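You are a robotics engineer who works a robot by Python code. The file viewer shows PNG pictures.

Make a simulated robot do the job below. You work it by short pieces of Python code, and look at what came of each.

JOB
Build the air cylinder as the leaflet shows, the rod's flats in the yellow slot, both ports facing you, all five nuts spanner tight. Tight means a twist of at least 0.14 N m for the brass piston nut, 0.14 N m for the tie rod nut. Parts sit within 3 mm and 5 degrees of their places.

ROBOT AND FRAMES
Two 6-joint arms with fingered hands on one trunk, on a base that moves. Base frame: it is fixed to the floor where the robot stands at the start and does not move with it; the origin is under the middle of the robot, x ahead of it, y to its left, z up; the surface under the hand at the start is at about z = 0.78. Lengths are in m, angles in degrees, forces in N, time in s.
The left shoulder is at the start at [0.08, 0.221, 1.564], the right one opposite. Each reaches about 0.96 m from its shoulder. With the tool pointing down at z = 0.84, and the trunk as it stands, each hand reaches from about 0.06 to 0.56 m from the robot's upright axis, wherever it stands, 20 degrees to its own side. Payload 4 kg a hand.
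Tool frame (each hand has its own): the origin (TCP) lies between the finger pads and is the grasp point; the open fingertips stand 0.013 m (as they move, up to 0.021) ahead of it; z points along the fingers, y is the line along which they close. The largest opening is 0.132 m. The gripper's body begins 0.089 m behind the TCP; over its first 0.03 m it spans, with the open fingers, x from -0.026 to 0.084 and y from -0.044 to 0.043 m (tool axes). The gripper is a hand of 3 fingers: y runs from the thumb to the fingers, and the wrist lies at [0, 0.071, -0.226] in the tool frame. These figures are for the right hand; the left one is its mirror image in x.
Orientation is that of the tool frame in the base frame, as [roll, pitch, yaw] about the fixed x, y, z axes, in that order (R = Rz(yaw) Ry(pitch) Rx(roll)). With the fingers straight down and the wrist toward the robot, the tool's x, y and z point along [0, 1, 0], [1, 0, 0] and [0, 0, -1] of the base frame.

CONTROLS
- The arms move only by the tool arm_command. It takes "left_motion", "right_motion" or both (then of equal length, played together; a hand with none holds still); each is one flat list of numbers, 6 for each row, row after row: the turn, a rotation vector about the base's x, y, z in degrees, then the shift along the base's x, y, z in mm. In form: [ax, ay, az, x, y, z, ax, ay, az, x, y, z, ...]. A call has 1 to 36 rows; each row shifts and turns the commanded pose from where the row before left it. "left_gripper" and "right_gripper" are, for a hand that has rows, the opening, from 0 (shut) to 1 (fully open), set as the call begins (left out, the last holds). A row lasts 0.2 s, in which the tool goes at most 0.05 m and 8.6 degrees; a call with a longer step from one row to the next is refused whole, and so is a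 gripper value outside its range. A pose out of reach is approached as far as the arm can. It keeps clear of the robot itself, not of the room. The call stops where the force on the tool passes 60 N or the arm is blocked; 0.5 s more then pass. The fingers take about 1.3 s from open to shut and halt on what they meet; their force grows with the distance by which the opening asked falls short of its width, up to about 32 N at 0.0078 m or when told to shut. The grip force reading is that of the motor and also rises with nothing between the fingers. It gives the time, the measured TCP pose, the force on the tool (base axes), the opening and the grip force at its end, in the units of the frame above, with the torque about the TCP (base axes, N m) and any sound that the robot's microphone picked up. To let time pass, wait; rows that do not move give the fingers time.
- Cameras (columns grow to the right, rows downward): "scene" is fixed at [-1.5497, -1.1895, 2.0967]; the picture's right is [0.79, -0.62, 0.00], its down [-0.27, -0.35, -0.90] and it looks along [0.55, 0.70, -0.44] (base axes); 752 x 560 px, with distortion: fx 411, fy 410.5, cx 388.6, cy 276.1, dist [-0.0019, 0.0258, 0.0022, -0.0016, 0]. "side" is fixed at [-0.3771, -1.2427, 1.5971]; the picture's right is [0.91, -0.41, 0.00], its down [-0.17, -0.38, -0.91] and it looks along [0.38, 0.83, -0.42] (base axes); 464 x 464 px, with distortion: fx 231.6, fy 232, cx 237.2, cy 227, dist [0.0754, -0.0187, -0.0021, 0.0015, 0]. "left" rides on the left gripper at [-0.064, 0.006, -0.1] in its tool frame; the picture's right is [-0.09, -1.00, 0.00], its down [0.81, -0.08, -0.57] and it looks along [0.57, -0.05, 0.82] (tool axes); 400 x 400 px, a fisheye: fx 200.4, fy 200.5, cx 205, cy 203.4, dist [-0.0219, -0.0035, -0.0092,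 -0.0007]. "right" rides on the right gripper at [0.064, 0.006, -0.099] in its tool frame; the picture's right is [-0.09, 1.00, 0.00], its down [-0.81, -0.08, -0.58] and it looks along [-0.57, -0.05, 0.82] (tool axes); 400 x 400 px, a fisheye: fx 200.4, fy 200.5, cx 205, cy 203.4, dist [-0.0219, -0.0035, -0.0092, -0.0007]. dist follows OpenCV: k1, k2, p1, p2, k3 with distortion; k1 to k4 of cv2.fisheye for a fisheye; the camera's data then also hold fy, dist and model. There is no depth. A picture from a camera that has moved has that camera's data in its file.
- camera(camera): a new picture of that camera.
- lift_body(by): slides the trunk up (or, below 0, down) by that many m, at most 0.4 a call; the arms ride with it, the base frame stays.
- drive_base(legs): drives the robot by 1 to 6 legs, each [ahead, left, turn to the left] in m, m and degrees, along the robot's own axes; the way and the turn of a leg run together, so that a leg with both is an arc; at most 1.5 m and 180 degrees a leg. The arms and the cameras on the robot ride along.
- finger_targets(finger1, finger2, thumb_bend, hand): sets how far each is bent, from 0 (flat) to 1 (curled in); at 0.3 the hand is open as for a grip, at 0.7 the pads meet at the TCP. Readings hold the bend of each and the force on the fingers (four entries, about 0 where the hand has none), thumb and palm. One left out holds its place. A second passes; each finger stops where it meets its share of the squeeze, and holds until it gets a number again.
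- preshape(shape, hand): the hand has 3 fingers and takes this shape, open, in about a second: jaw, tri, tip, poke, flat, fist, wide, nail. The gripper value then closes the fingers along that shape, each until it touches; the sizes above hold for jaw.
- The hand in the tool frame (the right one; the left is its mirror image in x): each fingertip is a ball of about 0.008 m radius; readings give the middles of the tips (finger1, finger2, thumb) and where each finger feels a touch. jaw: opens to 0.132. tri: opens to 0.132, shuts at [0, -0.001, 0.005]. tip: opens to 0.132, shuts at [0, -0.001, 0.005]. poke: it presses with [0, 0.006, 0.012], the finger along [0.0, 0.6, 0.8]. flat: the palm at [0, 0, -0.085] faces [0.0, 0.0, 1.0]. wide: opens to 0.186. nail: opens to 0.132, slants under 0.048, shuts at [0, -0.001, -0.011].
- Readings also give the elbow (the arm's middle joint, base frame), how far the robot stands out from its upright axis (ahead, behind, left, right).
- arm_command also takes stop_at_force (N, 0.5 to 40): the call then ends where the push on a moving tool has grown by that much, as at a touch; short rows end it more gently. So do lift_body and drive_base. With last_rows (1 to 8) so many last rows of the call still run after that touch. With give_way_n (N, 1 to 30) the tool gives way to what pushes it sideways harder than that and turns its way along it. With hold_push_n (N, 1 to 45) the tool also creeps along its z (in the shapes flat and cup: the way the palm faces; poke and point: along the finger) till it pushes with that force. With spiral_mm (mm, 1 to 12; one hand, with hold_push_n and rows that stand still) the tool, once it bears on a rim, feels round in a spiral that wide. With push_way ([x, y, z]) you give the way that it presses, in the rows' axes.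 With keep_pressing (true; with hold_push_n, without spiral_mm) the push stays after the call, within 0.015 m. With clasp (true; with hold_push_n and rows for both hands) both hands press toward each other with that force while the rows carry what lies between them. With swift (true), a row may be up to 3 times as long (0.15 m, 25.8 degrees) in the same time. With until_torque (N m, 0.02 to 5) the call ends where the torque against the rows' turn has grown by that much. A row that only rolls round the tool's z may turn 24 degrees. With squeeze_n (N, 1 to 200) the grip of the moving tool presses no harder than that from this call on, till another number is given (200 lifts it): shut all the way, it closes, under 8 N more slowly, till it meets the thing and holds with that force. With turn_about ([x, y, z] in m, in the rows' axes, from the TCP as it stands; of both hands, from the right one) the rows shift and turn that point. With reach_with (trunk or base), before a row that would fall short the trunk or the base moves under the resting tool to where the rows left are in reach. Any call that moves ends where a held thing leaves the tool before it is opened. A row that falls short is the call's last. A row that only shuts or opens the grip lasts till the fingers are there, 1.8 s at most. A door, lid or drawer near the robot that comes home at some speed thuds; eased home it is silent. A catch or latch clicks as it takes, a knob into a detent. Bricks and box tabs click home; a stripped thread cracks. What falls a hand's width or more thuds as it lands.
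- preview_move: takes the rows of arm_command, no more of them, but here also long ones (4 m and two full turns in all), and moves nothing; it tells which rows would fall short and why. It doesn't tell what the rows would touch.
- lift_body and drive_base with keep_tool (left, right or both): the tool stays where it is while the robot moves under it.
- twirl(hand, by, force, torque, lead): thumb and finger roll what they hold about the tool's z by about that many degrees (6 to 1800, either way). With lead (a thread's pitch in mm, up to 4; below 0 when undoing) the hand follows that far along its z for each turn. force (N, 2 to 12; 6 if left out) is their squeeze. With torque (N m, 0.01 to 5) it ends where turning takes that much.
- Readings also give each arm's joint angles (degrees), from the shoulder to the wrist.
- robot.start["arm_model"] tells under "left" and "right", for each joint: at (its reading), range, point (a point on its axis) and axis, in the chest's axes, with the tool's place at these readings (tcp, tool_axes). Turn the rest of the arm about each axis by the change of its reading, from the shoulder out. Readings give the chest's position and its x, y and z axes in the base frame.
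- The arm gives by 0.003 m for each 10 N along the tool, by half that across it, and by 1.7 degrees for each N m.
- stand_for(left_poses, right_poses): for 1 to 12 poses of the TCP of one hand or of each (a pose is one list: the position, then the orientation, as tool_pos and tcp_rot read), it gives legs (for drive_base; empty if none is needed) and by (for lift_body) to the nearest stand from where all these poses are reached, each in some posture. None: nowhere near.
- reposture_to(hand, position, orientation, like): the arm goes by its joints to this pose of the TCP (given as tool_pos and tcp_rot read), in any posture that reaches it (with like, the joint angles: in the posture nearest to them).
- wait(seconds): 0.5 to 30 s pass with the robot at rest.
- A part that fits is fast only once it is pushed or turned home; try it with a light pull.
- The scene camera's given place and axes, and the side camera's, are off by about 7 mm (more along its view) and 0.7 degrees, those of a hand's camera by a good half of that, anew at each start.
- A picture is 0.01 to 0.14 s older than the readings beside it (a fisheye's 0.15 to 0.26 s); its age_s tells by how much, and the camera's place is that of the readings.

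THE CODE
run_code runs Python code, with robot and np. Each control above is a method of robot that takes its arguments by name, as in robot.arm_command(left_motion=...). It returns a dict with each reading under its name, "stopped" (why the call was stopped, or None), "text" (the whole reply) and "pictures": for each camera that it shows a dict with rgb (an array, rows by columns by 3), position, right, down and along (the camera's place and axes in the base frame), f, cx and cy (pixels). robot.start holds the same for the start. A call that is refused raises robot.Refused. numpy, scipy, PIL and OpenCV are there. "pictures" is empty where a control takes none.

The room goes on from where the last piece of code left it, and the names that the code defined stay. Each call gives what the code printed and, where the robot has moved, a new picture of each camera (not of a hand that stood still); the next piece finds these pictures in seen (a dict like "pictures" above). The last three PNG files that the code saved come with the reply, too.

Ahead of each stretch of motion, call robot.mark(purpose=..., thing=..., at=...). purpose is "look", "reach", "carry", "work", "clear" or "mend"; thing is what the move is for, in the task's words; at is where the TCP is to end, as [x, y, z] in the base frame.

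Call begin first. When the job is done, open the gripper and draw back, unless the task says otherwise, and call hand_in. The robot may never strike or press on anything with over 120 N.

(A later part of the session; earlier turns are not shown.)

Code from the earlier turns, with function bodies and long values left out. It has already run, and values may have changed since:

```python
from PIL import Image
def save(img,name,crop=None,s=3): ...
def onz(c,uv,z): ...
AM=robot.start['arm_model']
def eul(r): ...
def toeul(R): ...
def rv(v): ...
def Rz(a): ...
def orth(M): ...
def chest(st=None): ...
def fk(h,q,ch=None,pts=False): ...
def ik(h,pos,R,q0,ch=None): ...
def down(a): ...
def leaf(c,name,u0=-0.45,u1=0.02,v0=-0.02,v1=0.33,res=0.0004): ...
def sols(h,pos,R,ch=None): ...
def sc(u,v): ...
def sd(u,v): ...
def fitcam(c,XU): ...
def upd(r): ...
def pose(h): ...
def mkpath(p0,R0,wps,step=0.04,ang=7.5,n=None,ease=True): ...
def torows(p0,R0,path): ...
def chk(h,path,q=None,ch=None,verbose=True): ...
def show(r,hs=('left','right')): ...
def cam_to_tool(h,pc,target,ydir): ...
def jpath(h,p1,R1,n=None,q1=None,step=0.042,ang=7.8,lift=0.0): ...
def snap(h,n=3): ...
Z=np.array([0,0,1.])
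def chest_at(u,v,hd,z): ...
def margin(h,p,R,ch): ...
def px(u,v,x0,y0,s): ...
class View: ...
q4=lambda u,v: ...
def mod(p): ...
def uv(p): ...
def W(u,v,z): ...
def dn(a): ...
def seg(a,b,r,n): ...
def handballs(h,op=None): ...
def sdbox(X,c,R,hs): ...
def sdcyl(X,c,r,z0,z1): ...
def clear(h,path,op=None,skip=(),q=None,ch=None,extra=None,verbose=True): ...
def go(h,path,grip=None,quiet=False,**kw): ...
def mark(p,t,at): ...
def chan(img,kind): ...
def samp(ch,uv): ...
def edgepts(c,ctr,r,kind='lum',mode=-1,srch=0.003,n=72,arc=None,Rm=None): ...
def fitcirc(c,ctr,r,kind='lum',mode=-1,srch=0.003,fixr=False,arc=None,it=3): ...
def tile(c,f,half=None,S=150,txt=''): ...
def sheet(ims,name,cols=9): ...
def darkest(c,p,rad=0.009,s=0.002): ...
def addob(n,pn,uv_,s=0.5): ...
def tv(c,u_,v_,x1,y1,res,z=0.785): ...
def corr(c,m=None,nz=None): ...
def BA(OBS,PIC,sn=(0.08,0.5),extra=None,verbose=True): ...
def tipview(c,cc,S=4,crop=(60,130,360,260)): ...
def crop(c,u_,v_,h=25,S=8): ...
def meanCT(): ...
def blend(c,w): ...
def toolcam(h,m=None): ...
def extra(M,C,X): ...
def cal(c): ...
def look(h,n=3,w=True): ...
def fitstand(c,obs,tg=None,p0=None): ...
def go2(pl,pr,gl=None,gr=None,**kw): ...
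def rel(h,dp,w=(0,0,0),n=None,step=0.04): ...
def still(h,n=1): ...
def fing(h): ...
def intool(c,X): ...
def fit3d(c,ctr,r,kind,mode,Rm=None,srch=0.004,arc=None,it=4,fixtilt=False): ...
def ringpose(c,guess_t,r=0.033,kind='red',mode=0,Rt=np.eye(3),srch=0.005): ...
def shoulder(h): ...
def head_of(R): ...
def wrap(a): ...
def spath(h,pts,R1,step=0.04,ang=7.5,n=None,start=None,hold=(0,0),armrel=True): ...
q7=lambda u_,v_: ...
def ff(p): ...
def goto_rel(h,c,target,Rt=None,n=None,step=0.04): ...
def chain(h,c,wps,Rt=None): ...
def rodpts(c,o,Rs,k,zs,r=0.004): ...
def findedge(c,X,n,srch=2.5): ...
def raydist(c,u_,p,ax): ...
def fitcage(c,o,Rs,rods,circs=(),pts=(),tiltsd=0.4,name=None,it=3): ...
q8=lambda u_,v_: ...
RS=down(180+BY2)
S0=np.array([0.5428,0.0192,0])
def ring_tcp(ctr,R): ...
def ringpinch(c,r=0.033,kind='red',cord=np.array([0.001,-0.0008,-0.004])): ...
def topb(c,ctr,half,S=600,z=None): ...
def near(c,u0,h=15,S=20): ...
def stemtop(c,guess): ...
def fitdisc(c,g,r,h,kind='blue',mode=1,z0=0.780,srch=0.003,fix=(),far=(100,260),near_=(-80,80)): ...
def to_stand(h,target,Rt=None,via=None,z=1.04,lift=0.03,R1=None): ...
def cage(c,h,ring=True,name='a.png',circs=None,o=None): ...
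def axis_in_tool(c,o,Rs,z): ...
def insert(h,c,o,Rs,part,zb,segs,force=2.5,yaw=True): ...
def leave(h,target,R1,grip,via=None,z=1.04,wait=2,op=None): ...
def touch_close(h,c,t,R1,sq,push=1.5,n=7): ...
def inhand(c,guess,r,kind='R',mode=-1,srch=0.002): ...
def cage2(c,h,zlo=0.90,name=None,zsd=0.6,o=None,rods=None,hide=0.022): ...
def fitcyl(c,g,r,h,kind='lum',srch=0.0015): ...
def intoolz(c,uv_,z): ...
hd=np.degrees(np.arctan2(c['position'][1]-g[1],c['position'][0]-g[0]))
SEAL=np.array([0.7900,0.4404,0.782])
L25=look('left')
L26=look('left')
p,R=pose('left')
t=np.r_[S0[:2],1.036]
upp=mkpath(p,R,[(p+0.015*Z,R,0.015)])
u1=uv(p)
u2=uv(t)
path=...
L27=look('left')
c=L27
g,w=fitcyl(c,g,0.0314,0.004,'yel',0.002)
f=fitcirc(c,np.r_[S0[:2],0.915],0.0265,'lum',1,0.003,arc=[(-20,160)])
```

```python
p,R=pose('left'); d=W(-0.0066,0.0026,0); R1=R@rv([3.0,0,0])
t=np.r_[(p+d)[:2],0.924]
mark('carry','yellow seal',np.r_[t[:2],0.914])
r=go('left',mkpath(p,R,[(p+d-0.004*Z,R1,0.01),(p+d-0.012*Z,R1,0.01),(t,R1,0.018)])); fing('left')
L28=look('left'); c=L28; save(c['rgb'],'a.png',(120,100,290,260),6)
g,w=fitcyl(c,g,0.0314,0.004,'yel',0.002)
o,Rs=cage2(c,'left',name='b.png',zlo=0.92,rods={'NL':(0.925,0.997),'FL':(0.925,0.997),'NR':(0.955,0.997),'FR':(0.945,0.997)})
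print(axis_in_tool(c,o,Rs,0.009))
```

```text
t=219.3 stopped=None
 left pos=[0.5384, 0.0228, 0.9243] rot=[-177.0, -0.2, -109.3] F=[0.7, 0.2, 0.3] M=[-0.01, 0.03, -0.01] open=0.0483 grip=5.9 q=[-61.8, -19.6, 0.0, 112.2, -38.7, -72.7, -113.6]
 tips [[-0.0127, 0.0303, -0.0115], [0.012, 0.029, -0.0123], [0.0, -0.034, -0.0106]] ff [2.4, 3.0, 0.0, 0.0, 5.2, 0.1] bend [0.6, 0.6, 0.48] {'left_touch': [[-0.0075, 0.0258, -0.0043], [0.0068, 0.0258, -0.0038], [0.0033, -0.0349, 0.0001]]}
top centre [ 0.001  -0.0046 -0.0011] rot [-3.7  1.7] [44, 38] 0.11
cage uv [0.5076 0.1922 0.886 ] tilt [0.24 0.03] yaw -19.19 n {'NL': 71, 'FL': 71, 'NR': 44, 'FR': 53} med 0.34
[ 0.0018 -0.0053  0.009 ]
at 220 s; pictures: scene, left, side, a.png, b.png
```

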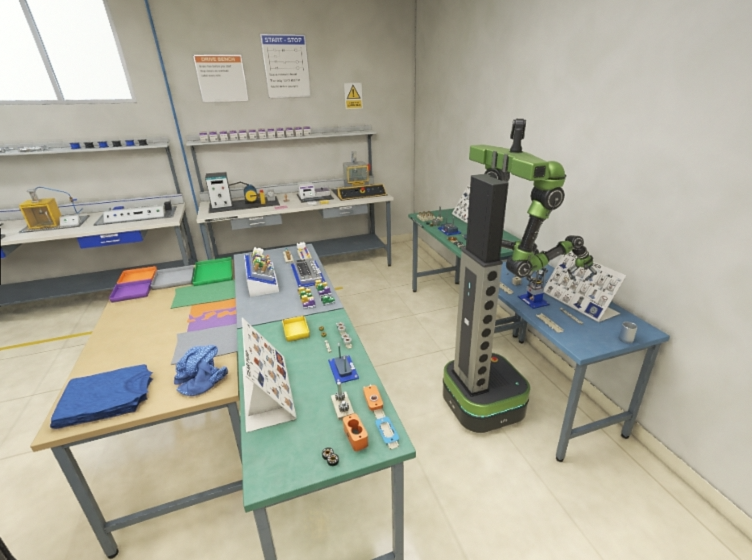

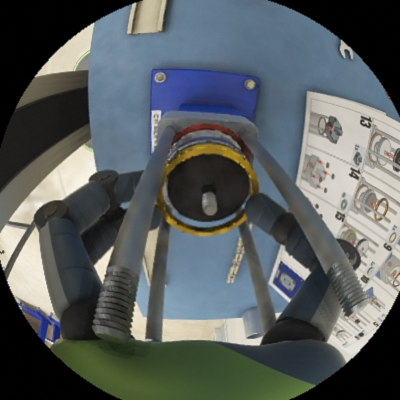

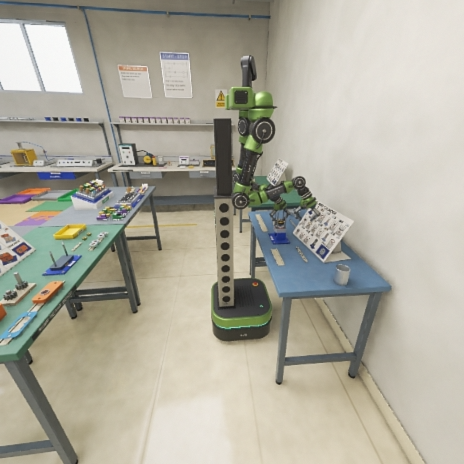

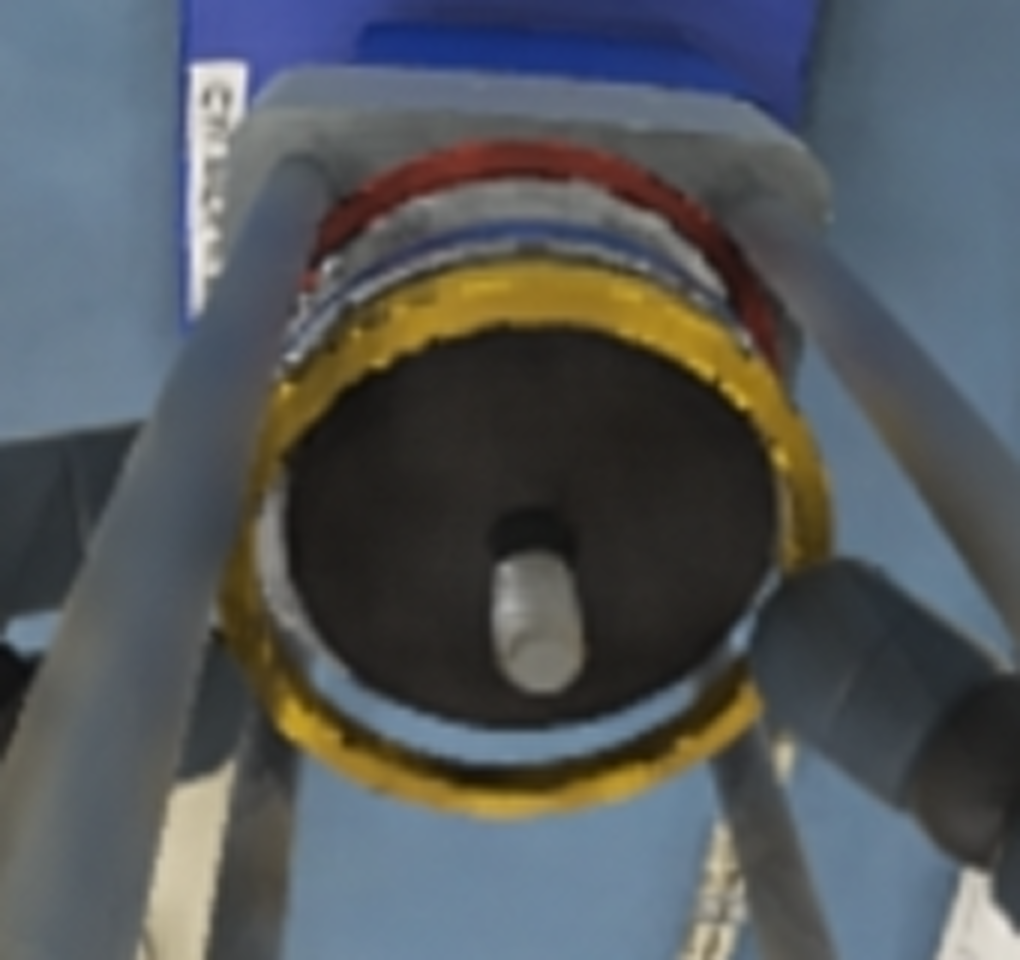

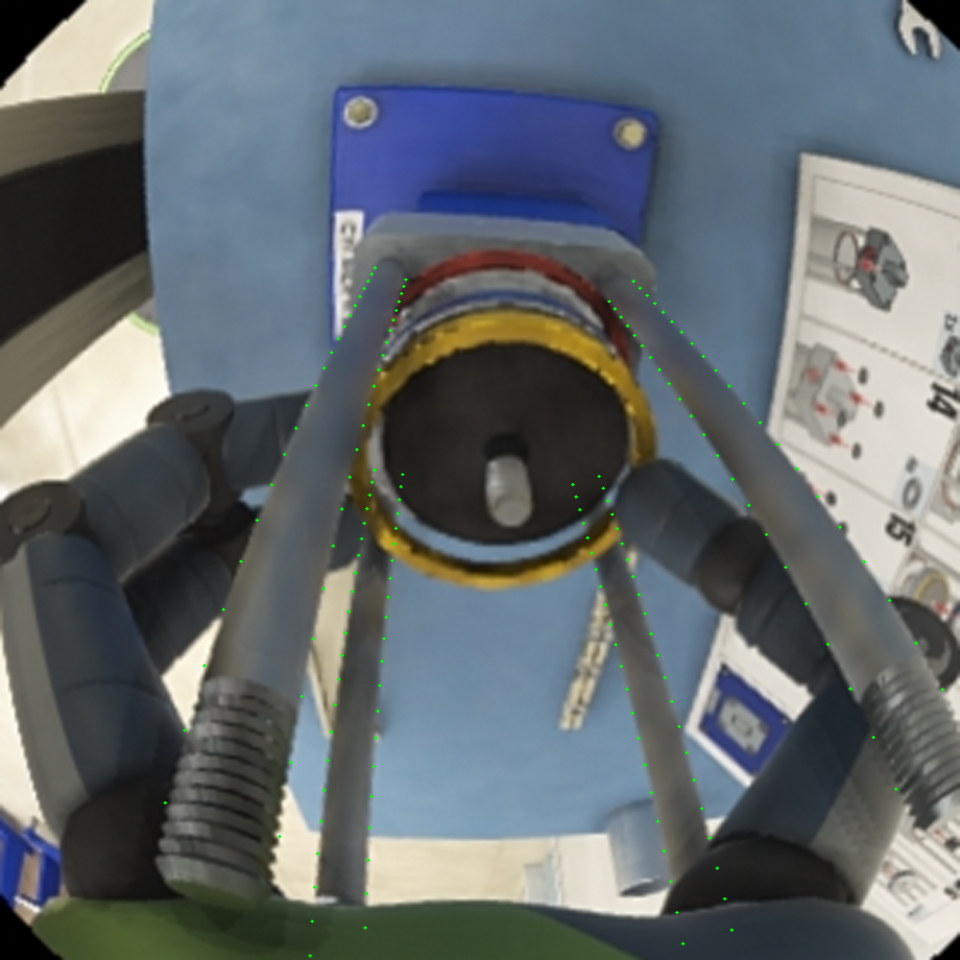

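```python
c=L28; p,R=c['toolb']; hd=np.degrees(np.arctan2(c['position'][1]-S0[1],c['position'][0]-S0[0]))
f=fitcirc(c,np.r_[S0[:2],0.915],0.0265,'lum',1,0.002,arc=[(hd+85,hd+275)]); print(uv(f['c']),f['r'],f['rms'],f['n'])
f2=fit3d(c,np.r_[S0[:2],0.915],0.0265,'lum',1,srch=0.002,arc=[(hd+85,hd+275)],fixtilt=True); print(uv(f2['c']),f2['rms'])
Rm=R@rv([w[0],w[1],0]); ctop=p+R@g; cbot=ctop+0.004*Rm[:,2]; print('ring top',uv(ctop),'bottom',uv(cbot),'normal',uv(Rm[:,2]))
f3=fit3d(c,ctop,0.0269,'yel',1,Rm=Rm,srch=0.002,arc=[(180-80,180+80)],fixtilt=True); print('inner top',uv(f3['c']),f3['rms'],f3['n'])
v=View(c,ctop,0.0001,900,900,up=tuple(-R[:,0])); v.circ(ctop,0.0314,R=Rm); v.circ(ctop,0.0269,R=Rm); v.circ(cbot,0.0269,(255,0,0),R=Rm); v.circ(cbot,0.0314,(255,0,0),R=Rm); v.circ(f['c'],0.0265,(0,255,255)); v.save('a.png')
```

```text
[0.5079 0.1911 0.915 ] 0.027024801452349395 0.11249293403718663 37
[0.5076 0.1925 0.9172] 0.12247207781921135
ring top [0.5064 0.1931 0.926 ] bottom [0.5064 0.1929 0.922 ] normal [-0.0114 -0.033  -0.9994]
inner top [0.5064 0.1935 0.927 ] 0.099102150257796 45
at 220 s; pictures: a.png
```

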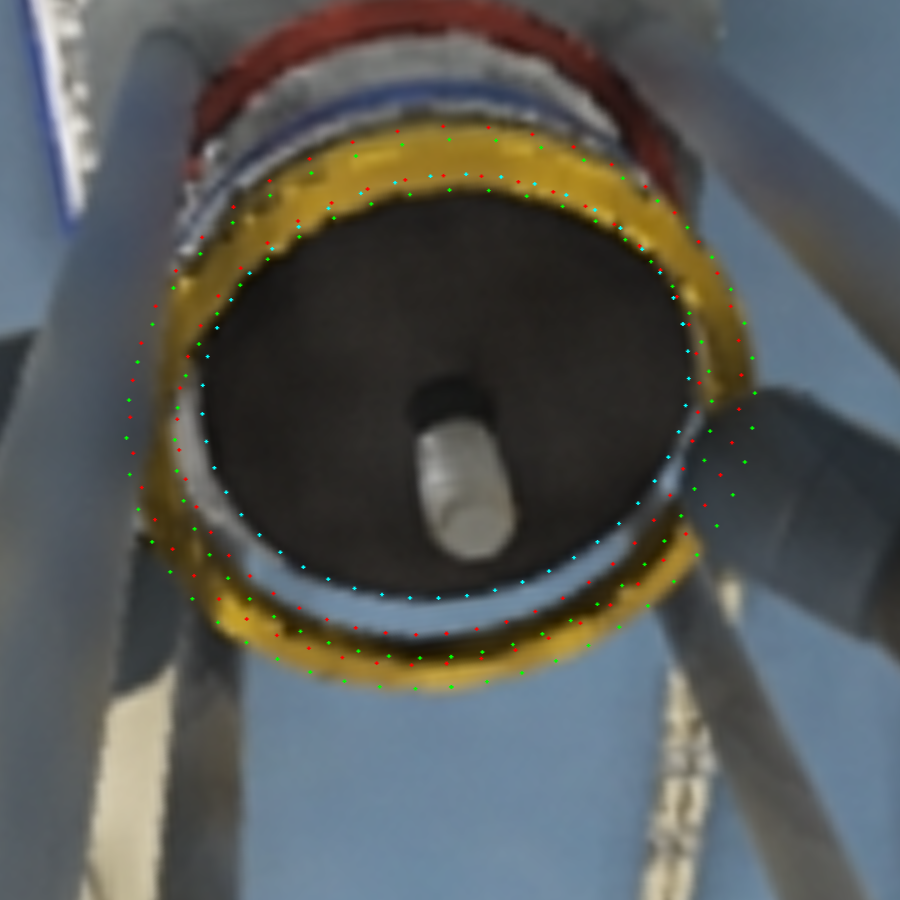

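```python
p,R=pose('left'); d=W(0.0013,-0.0010,0)
r=go('left',mkpath(p,R,[(p+d-0.002*Z,R,0.003),(p+d-0.012*Z,R,0.002)]),stop_at_force=2.5); fing('left')
L29=look('left'); c=L29
g,w=fitcyl(c,g,0.0314,0.004,'yel',0.002); p,R=c['toolb']
Rm=R@rv([w[0],w[1],0]); ctop=p+R@g; cbot=ctop+0.004*Rm[:,2]; print('ring top',uv(ctop),'bottom',uv(cbot),'normal',uv(Rm[:,2]))
v=View(c,ctop,0.0001,900,900,up=tuple(-R[:,0])); v.save('a.png')
```

```text
t=221.2 stopped=None
 left pos=[0.5413, 0.0214, 0.9124] rot=[-177.0, -0.2, -109.3] F=[1.0, 0.8, 0.6] M=[0.03, -0.03, 0.06] open=0.0483 grip=6.0 q=[-61.6, -19.1, 0.0, 110.1, -39.0, -71.3, -112.6]
 tips [[-0.0127, 0.0303, -0.0115], [0.012, 0.029, -0.0123], [0.0, -0.034, -0.0106]] ff [3.0, 2.6, 0.0, 0.1, 5.5, 0.0] bend [0.6, 0.6, 0.48] {'left_touch': [[-0.0068, 0.0261, -0.0041], [0.0079, 0.0263, -0.0043], [0.0021, -0.0353, -0.0003]]}
top centre [ 0.0013 -0.0049 -0.0007] rot [-4.3  1.6] [41, 43] 0.14
ring top [0.5096 0.1913 0.9138] bottom [0.5095 0.1912 0.9098] normal [-0.0223 -0.0306 -0.9993]
at 222 s; pictures: scene, left, side, a.png
```

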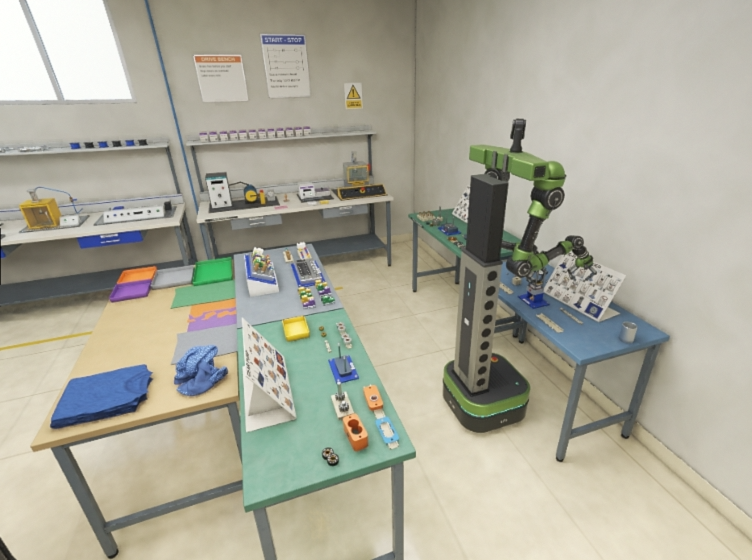

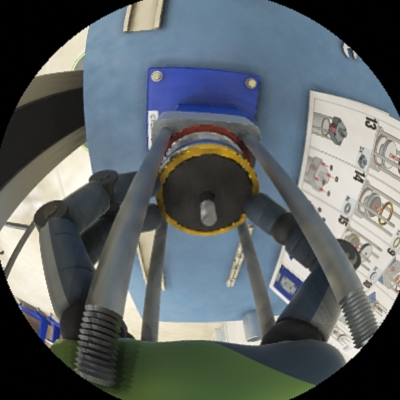

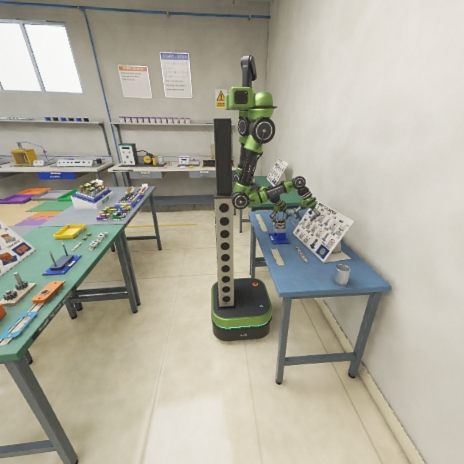

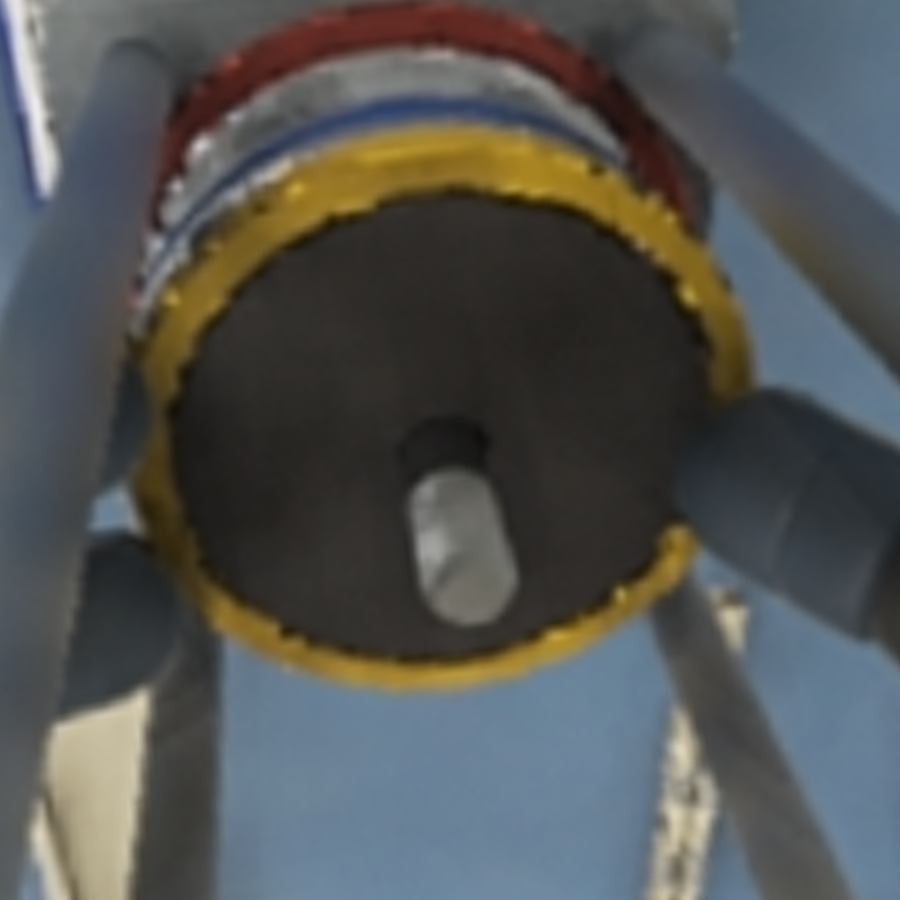

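```python
HALF=np.array([0.9223,0.2177,0.789])
for a in (-105,-115,-125,-135,-145):
    for z in (0.83,0.794):
        s=sols('left',np.r_[HALF[:2],z],dn(a))
        print(a,z,[np.round(q).astype(int).tolist() for q in s])
print(AM['left']['range'])
```

```text
-105 0.83 [[2, 22, 0, 48, -43, -65, -90], [2, 22, 0, 48, 137, 65, 90]]
-105 0.794 [[2, 28, 0, 31, -47, -57, -81], [2, 28, 0, 31, 133, 57, 99]]
-115 0.83 [[2, 20, 0, 52, -42, -59, -100], [2, 20, 0, 52, 138, 59, 80]]
-115 0.794 [[2, 25, 0, 38, -46, -52, -91], [2, 25, 0, 38, 134, 52, 89]]
-125 0.83 [[3, 18, 0, 56, -39, -53, -110], [3, 18, 0, 56, 141, 53, 70]]
-125 0.794 [[3, 22, 0, 42, -44, -46, -102], [3, 22, 0, 42, 136, 46, 78]]
-135 0.83 [[4, 16, 0, 58, -35, -47, -122], [4, 16, 0, 58, 145, 47, 58]]
-135 0.794 [[4, 20, 0, 46, -40, -41, -114], [4, 20, 0, 46, 140, 41, 66]]
-145 0.83 [[6, 15, 0, 60, -28, -42, -135], [6, 15, 0, 60, 152, 42, 45]]
-145 0.794 [[6, 18, 0, 48, -33, -35, -128], [6, 18, 0, 48, 147, 35, 52]]
[[-107.0, 107.0], [-66.0, 124.0], [0.0, 0.0], [2.0, 147.0], [-164.0, 164.0], [-115.0, 115.0], [-172.0, 172.0]]
at 222 s; pictures: none, as the robot has not moved
```

```python
p,R=pose('left')
mark('clear','yellow seal',np.r_[p[:2],1.04])
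pc=p+W(0.002,-0.0008,0)
path=still('left',1)+mkpath(p,R,[(p+0.003*Z,R,0.003),(p+0.012*Z,R,0.009),(np.r_[pc[:2],0.985],RS,0.02)])
r=go('left',path,grip=0.057/0.132,squeeze_n=200); fing('left')
L30=look('left'); c=L30; save(c['rgb'],'a.png',(120,70,290,230),6)
f=fitcirc(c,np.r_[S0[:2],0.915],0.0314,'yel',-1,0.002,arc=[(hd+85,hd+275)]); print(uv(f['c']),f['r'],f['rms'],f['n'])
path=leave('left',np.r_[HALF[:2],0.84],dn(-125),None,op=0.06,wait=0)
```

```text
t=224.5 stopped=None
 left pos=[0.5425, 0.0197, 0.9859] rot=[-179.8, 0.2, -109.4] F=[0.1, -0.3, -1.3] M=[-0.01, -0.02, 0.0] open=0.0567 grip=0.0 q=[-59.1, -17.5, 0.0, 121.7, -33.9, -82.1, -123.4]
 tips [[-0.0111, 0.0358, -0.0049], [0.0124, 0.0366, -0.0056], [-0.0002, -0.0386, -0.0057]] ff [0.0, 0.0, 0.0, 0.0, 0.0, 0.0] bend [0.55, 0.55, 0.48] {'left_touch': [[-0.0074, 0.0259, -0.0038], [0.0063, 0.0257, -0.0038], [0.0015, -0.0352, -0.0009]]}
[0.5066 0.1915 0.915 ] 0.03143273243088332 0.1154167192342799 38
left 14 rows; ikerr 0.0 jump 12 margin 11 [   3   17    0   59  -38  -55 -112] {'table': (0.042, 13), 'cage': (0.009, 0)}
at 225 s; pictures: scene, left, side, a.png
```

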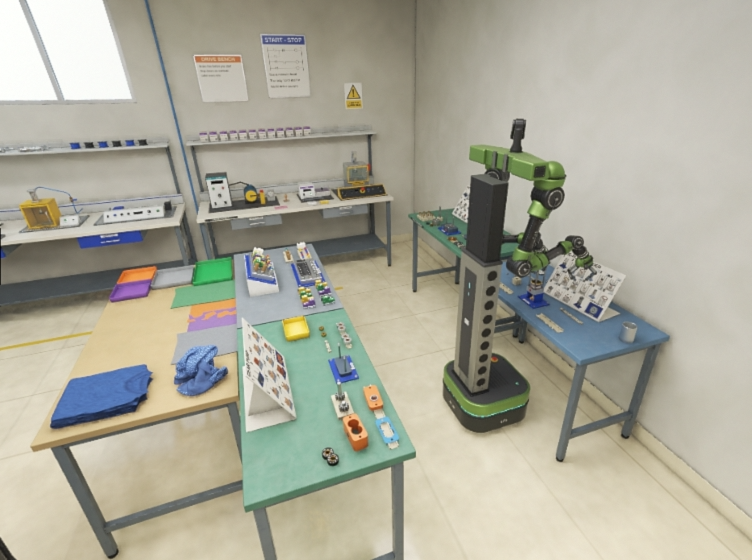

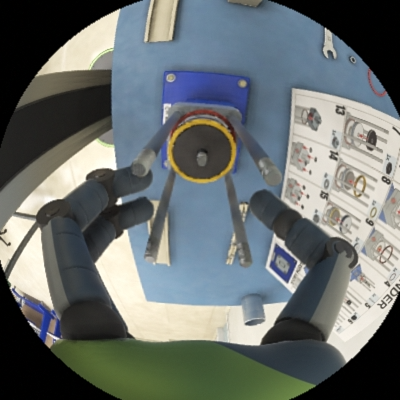

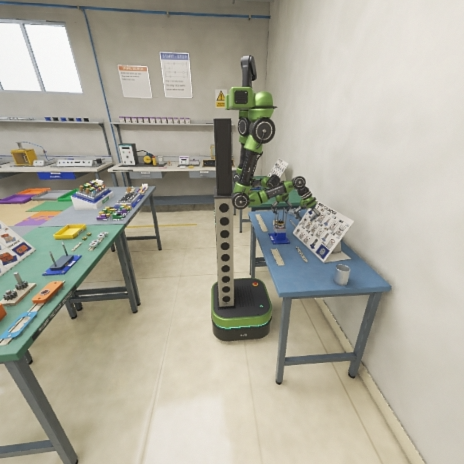

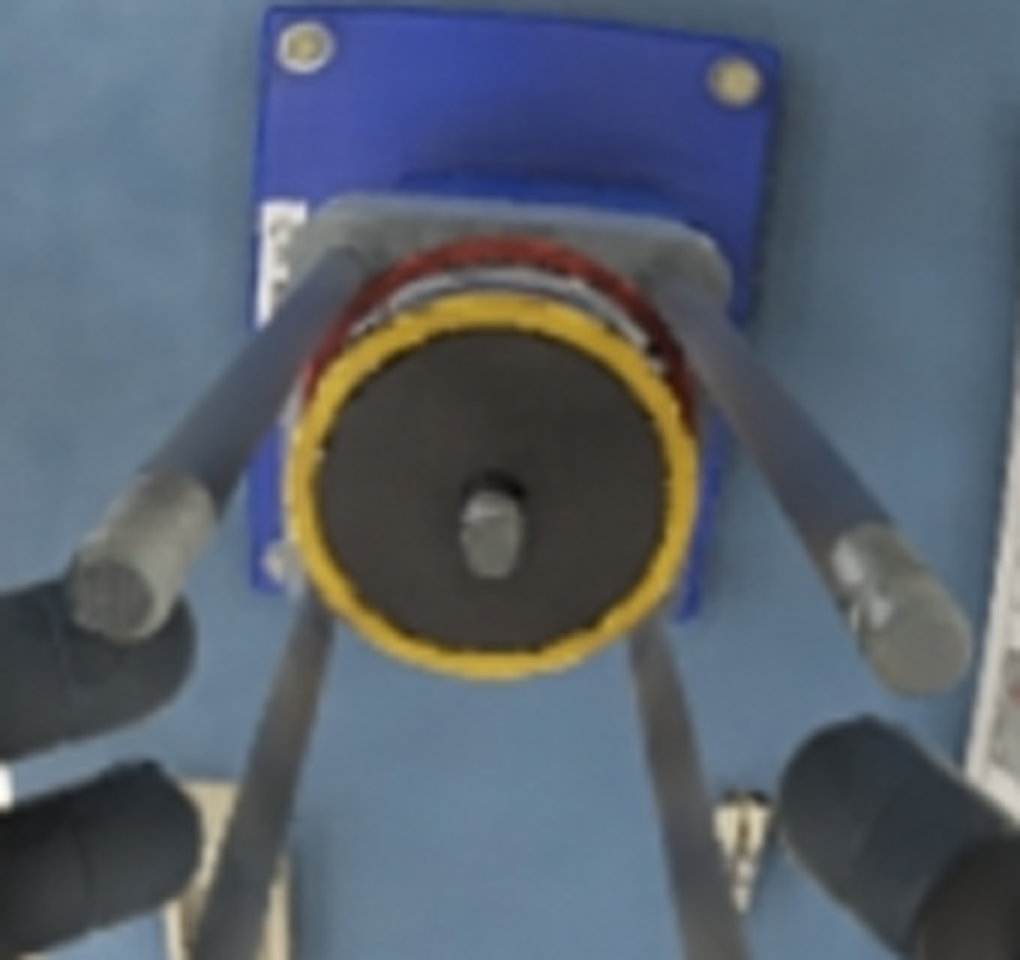

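```python
mark('reach','second piston half',np.r_[HALF[:2],0.796])
r=go('left',path,grip=0.085/0.132)
upd(robot.preshape(shape='jaw',hand='left'))
L31=look('left',w=False); c=L31; save(c['rgb'],'a.png',(40,40,360,340),3)
g_,r_,h_,rms=fitdisc(c,HALF,0.031,0.009,'warm',-1); print(g_,r_,h_,rms, intool(c,np.r_[g_,0.789]))
```

```text
t=228.9 stopped=None
 left pos=[0.9201, 0.2177, 0.8392] rot=[179.8, -0.2, -53.4] F=[0.3, 0.8, -0.2] M=[-0.01, -0.02, -0.01] open=0.0859 grip=0.0 q=[3.2, 15.5, 0.0, 61.1, -37.6, -55.7, -111.8]
[0.9254 0.2154] 0.032895194126570465 0.0006727440745256017 0.16032423263446205 [ 0.0052 -0.0029  0.0516]
at 230 s; pictures: scene, left, side, a.png
```

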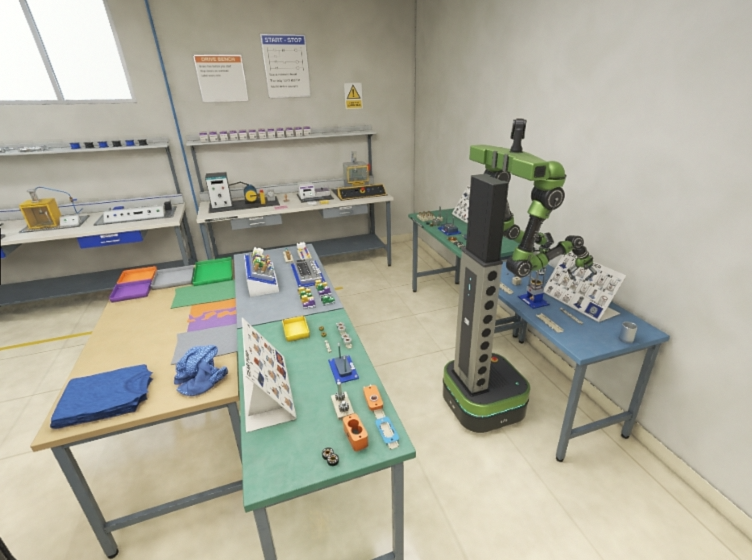

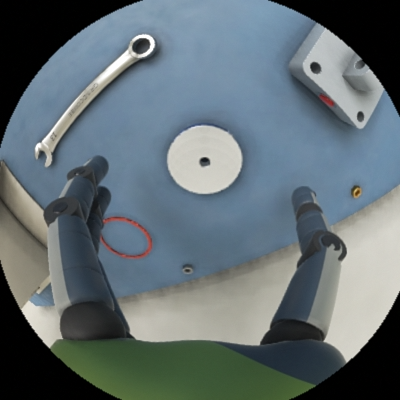

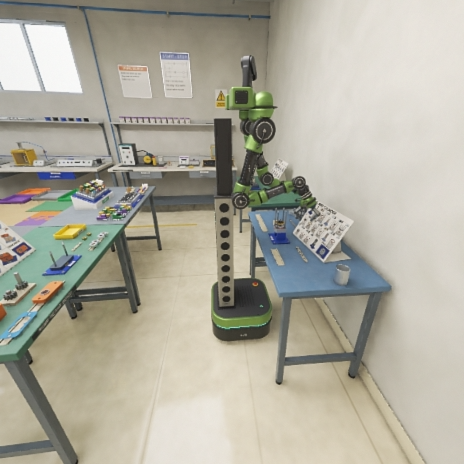

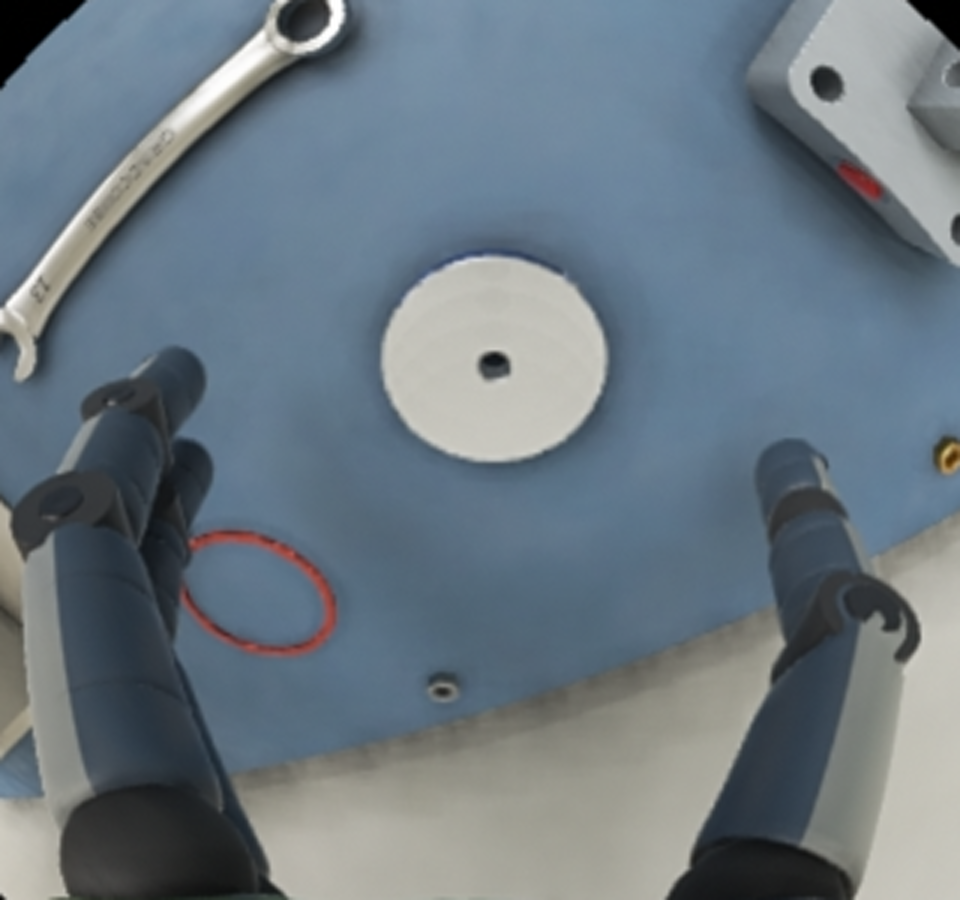

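```python
c=L31
f=fitcirc(c,HALF,0.031,'lum',-1,0.004); print(f['c'],f['r'],f['rms'],f['n'],intool(c,f['c']))
HALF=f['c'].copy()
print('brass',onz(c,(356.5,191.5),0.785),'far nut',onz(c,(187.5,269.5),0.785))
im,res=topb(c,np.array([0.80,0.188,0.783]),0.11,900); Image.fromarray(im).save('a.png'); print(res,uv([0.80,0.188,0.783]))
save(c['rgb'],'b.png',(20,20,180,180),6)
save(c['rgb'],'c.png',(280,10,400,220),5)
```

```text
[0.9228 0.2182 0.789 ] 0.03113047983479313 0.14169845131901948 72 [ 0.0013 -0.0025  0.0516]
brass [1.0735 0.3153 0.785 ] far nut [1.0074 0.0902 0.785 ]
0.00024444444444444443 [0.6975 0.4346 0.783 ]
at 230 s; pictures: a.png, b.png, c.png
```

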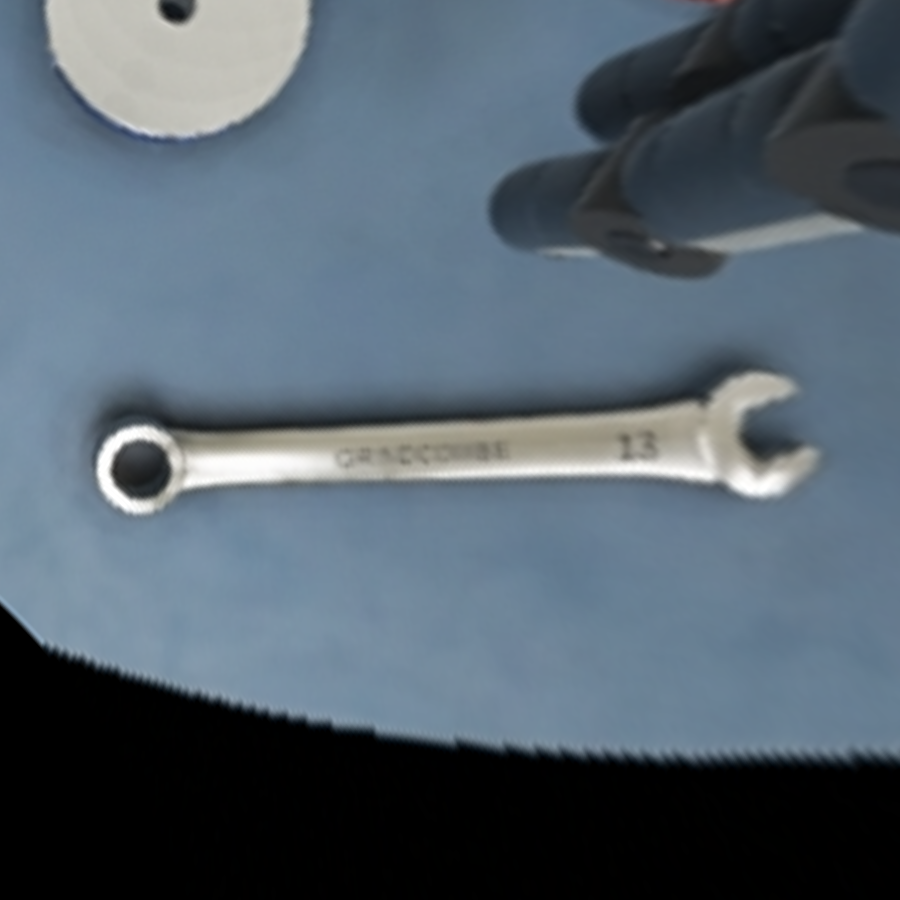

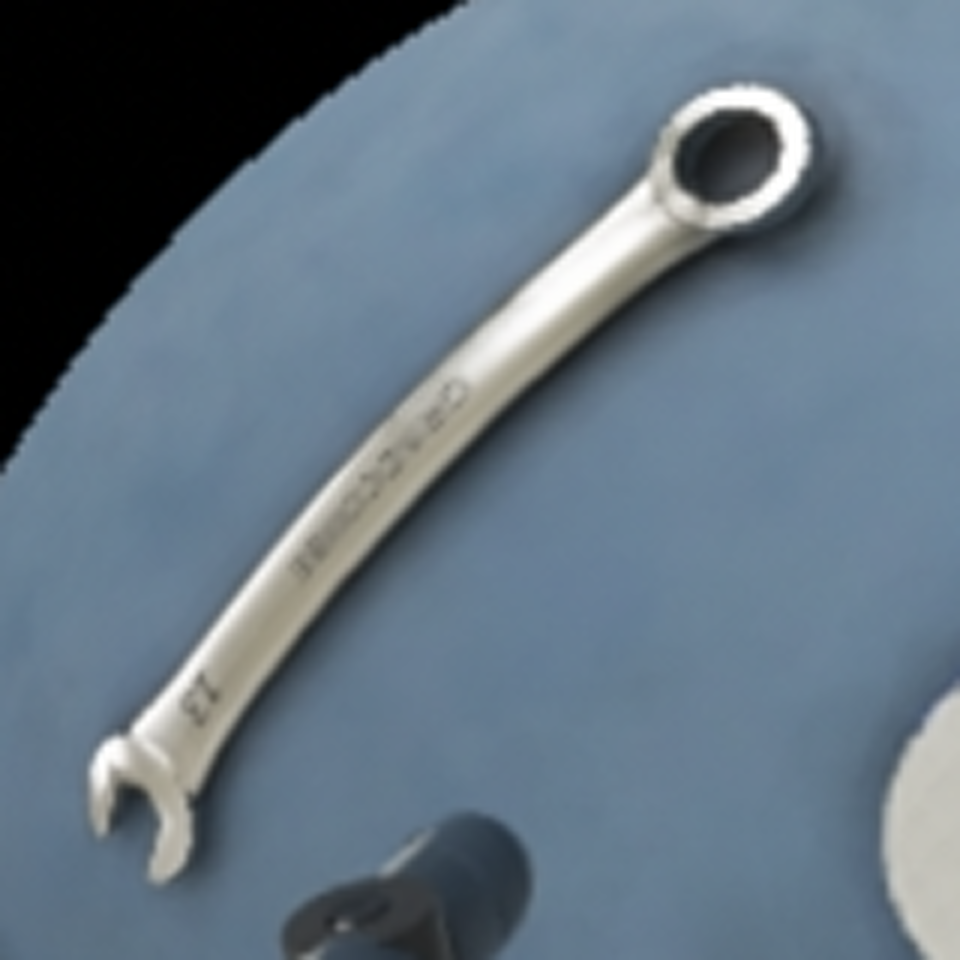

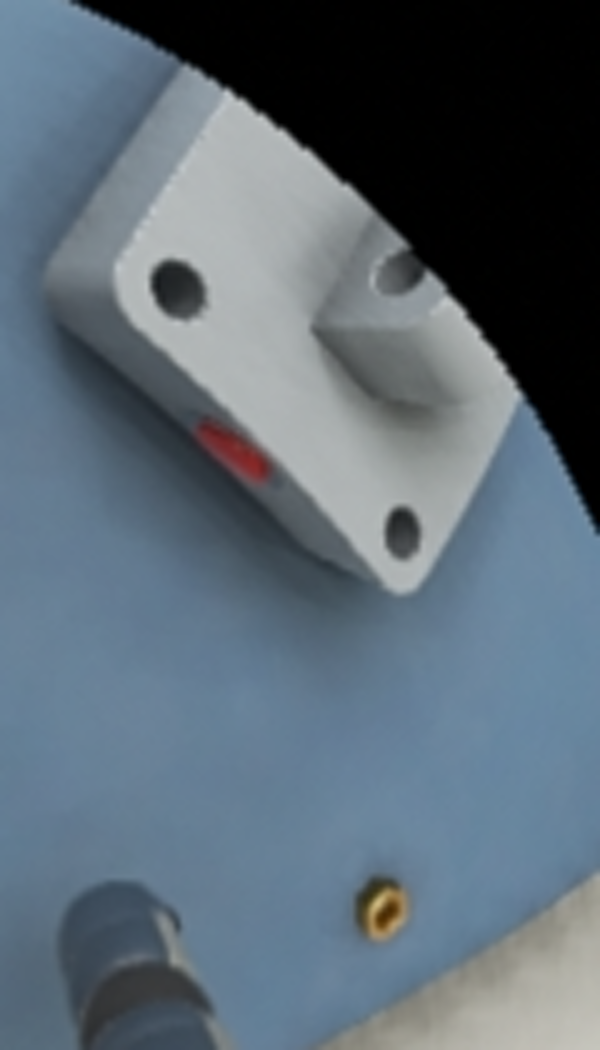

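```python
c=L31; pb,Rb=c['toolb']; t=HALF+0.001*Rb[:,1]; t[2]=0.7955+(pb[2]-pose('left')[0][2])
r=go('left',chain('left',c,[(np.r_[t[:2],t[2]+0.012],0.008),(t,0.004)]),grip=0.072/0.132)
r=go('left',still('left',2),hold_push_n=1.5,quiet=True); show(r,('left',))
r=go('left',still('left',4),grip=0,squeeze_n=12); fing('left')
L32=look('left',w=False); c=L32
Image.fromarray(tipview(c['raw'],c)).save('a.png')
```

```text
t=231.9 stopped=None
 left pos=[0.9247, 0.2178, 0.7941] rot=[179.8, -0.2, -53.4] F=[-0.1, 1.0, -0.4] M=[-0.01, 0.02, -0.01] open=0.0719 grip=0.1 q=[3.1, 20.7, 0.0, 44.8, -43.5, -47.3, -102.5]
t=232.4 stopped=None
 left pos=[0.9249, 0.218, 0.794] rot=[179.8, -0.2, -53.4] F=[0.0, 0.0, 1.2] M=[-0.02, 0.07, 0.06] open=0.0714 grip=0.0 q=[3.2, 20.8, 0.0, 44.6, -43.5, -47.2, -102.5]
t=233.9 stopped=None
 left pos=[0.9246, 0.218, 0.7939] rot=[179.8, -0.2, -53.5] F=[-1.0, 0.1, 2.2] M=[-0.03, 0.15, 0.01] open=0.0555 grip=11.9 q=[3.2, 20.9, 0.0, 44.5, -43.3, -47.2, -102.7]
 tips [[-0.0118, 0.0373, 0.0053], [0.0126, 0.036, 0.0053], [-0.0002, -0.035, 0.0026]] ff [8.0, 5.2, 0.1, 0.0, 10.5, 0.0] bend [0.52, 0.53, 0.53] {'left_touch': [[-0.011, 0.0341, 0.0083], [0.009, 0.0316, 0.0051], [-0.0008, -0.0284, 0.0042]]}
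at 234 s; pictures: scene, left, side, a.png
```

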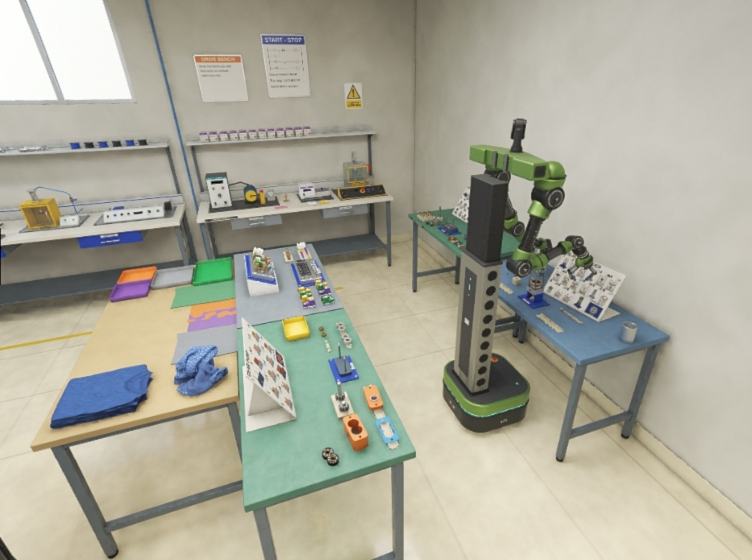

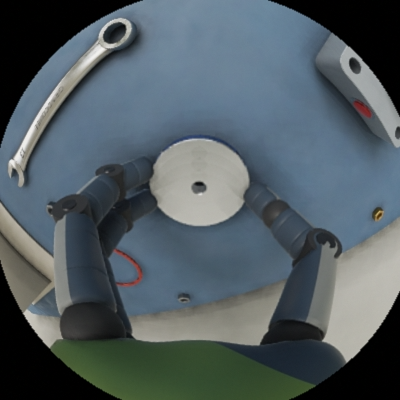

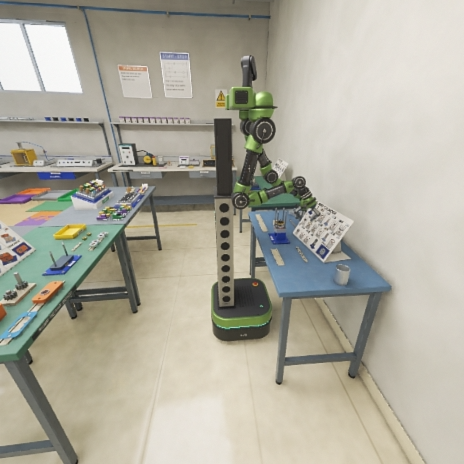

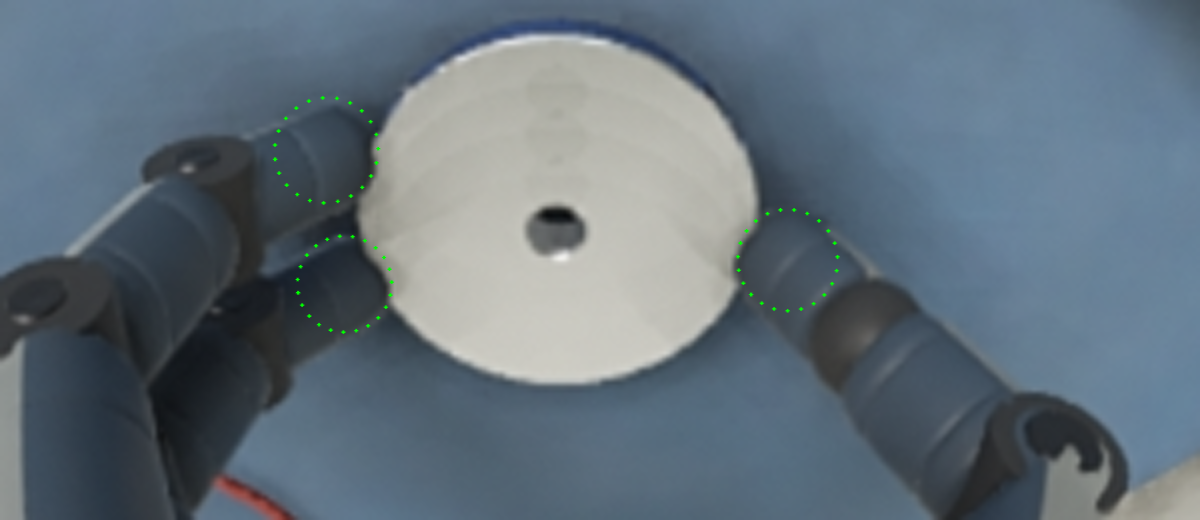

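```python
p,R=pose('left'); t=np.r_[S0[:2],1.046]
upp=mkpath(p,R,[(p+0.006*Z,R,0.003),(p+0.03*Z,R,0.012)]); u1=uv(p); u2=uv(t)
path=upp+spath('left',[W((u1[0]+u2[0])/2,u2[1]+0.6*abs(u1[1]-u2[1]),0.97),W(u2[0]+0.008,u2[1]+0.085,1.05),t],RS,start=upp[-1],step=0.036,ang=6.5)
clear('left',path)
mark('carry','second piston half',t)
r=go('left',path); fing('left')
L33=look('left'); c=L33; save(c['rgb'],'a.png',(40,60,360,340),3)
ct,n=inhand(c,[0,0.002,0.006],0.031,'lum',2,0.002)
hd=np.degrees(np.arctan2(c['position'][1]-S0[1],c['position'][0]-S0[0]))
f=fitcirc(c,np.r_[S0[:2],0.915],0.0269,'yel',1,0.003,arc=[(hd-100,hd+100)]); print(uv(f['c']),f['r'],f['rms'],uv(c['toolb'][0]))
```

```text
left 20 rows; ikerr 0.0 jump 12 margin 11 [ -58  -15    0  130  -33  -90 -130] {'table': (-0.001, 0), 'cage': (0.014, 19)}
t=238.6 stopped=None
 left pos=[0.5409, 0.0186, 1.0461] rot=[-179.9, 0.1, -109.1] F=[0.6, -0.2, -0.9] M=[0.0, -0.01, 0.0] open=0.0551 grip=12.0 q=[-59.3, -15.2, 0.0, 130.0, -33.5, -91.1, -128.9]
 tips [[-0.0118, 0.0373, 0.0053], [0.0122, 0.0352, 0.0051], [-0.0001, -0.0351, 0.0034]] ff [5.9, 5.7, 0.0, 0.0, 11.1, 0.0] bend [0.53, 0.53, 0.53] {'left_touch': [[-0.0099, 0.0318, 0.0049], [0.0085, 0.03, 0.0052], [-0.0015, -0.0292, 0.0041]]}
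in hand [-0.0016  0.0006  0.005 ] tilt [ 0.4 -1.5] 64 0.13
[0.5066 0.1904 0.915 ] 0.026858773702989572 0.11405322264713275 [0.5068 0.1891 1.0456]
at 239 s; pictures: scene, left, side, a.png
```

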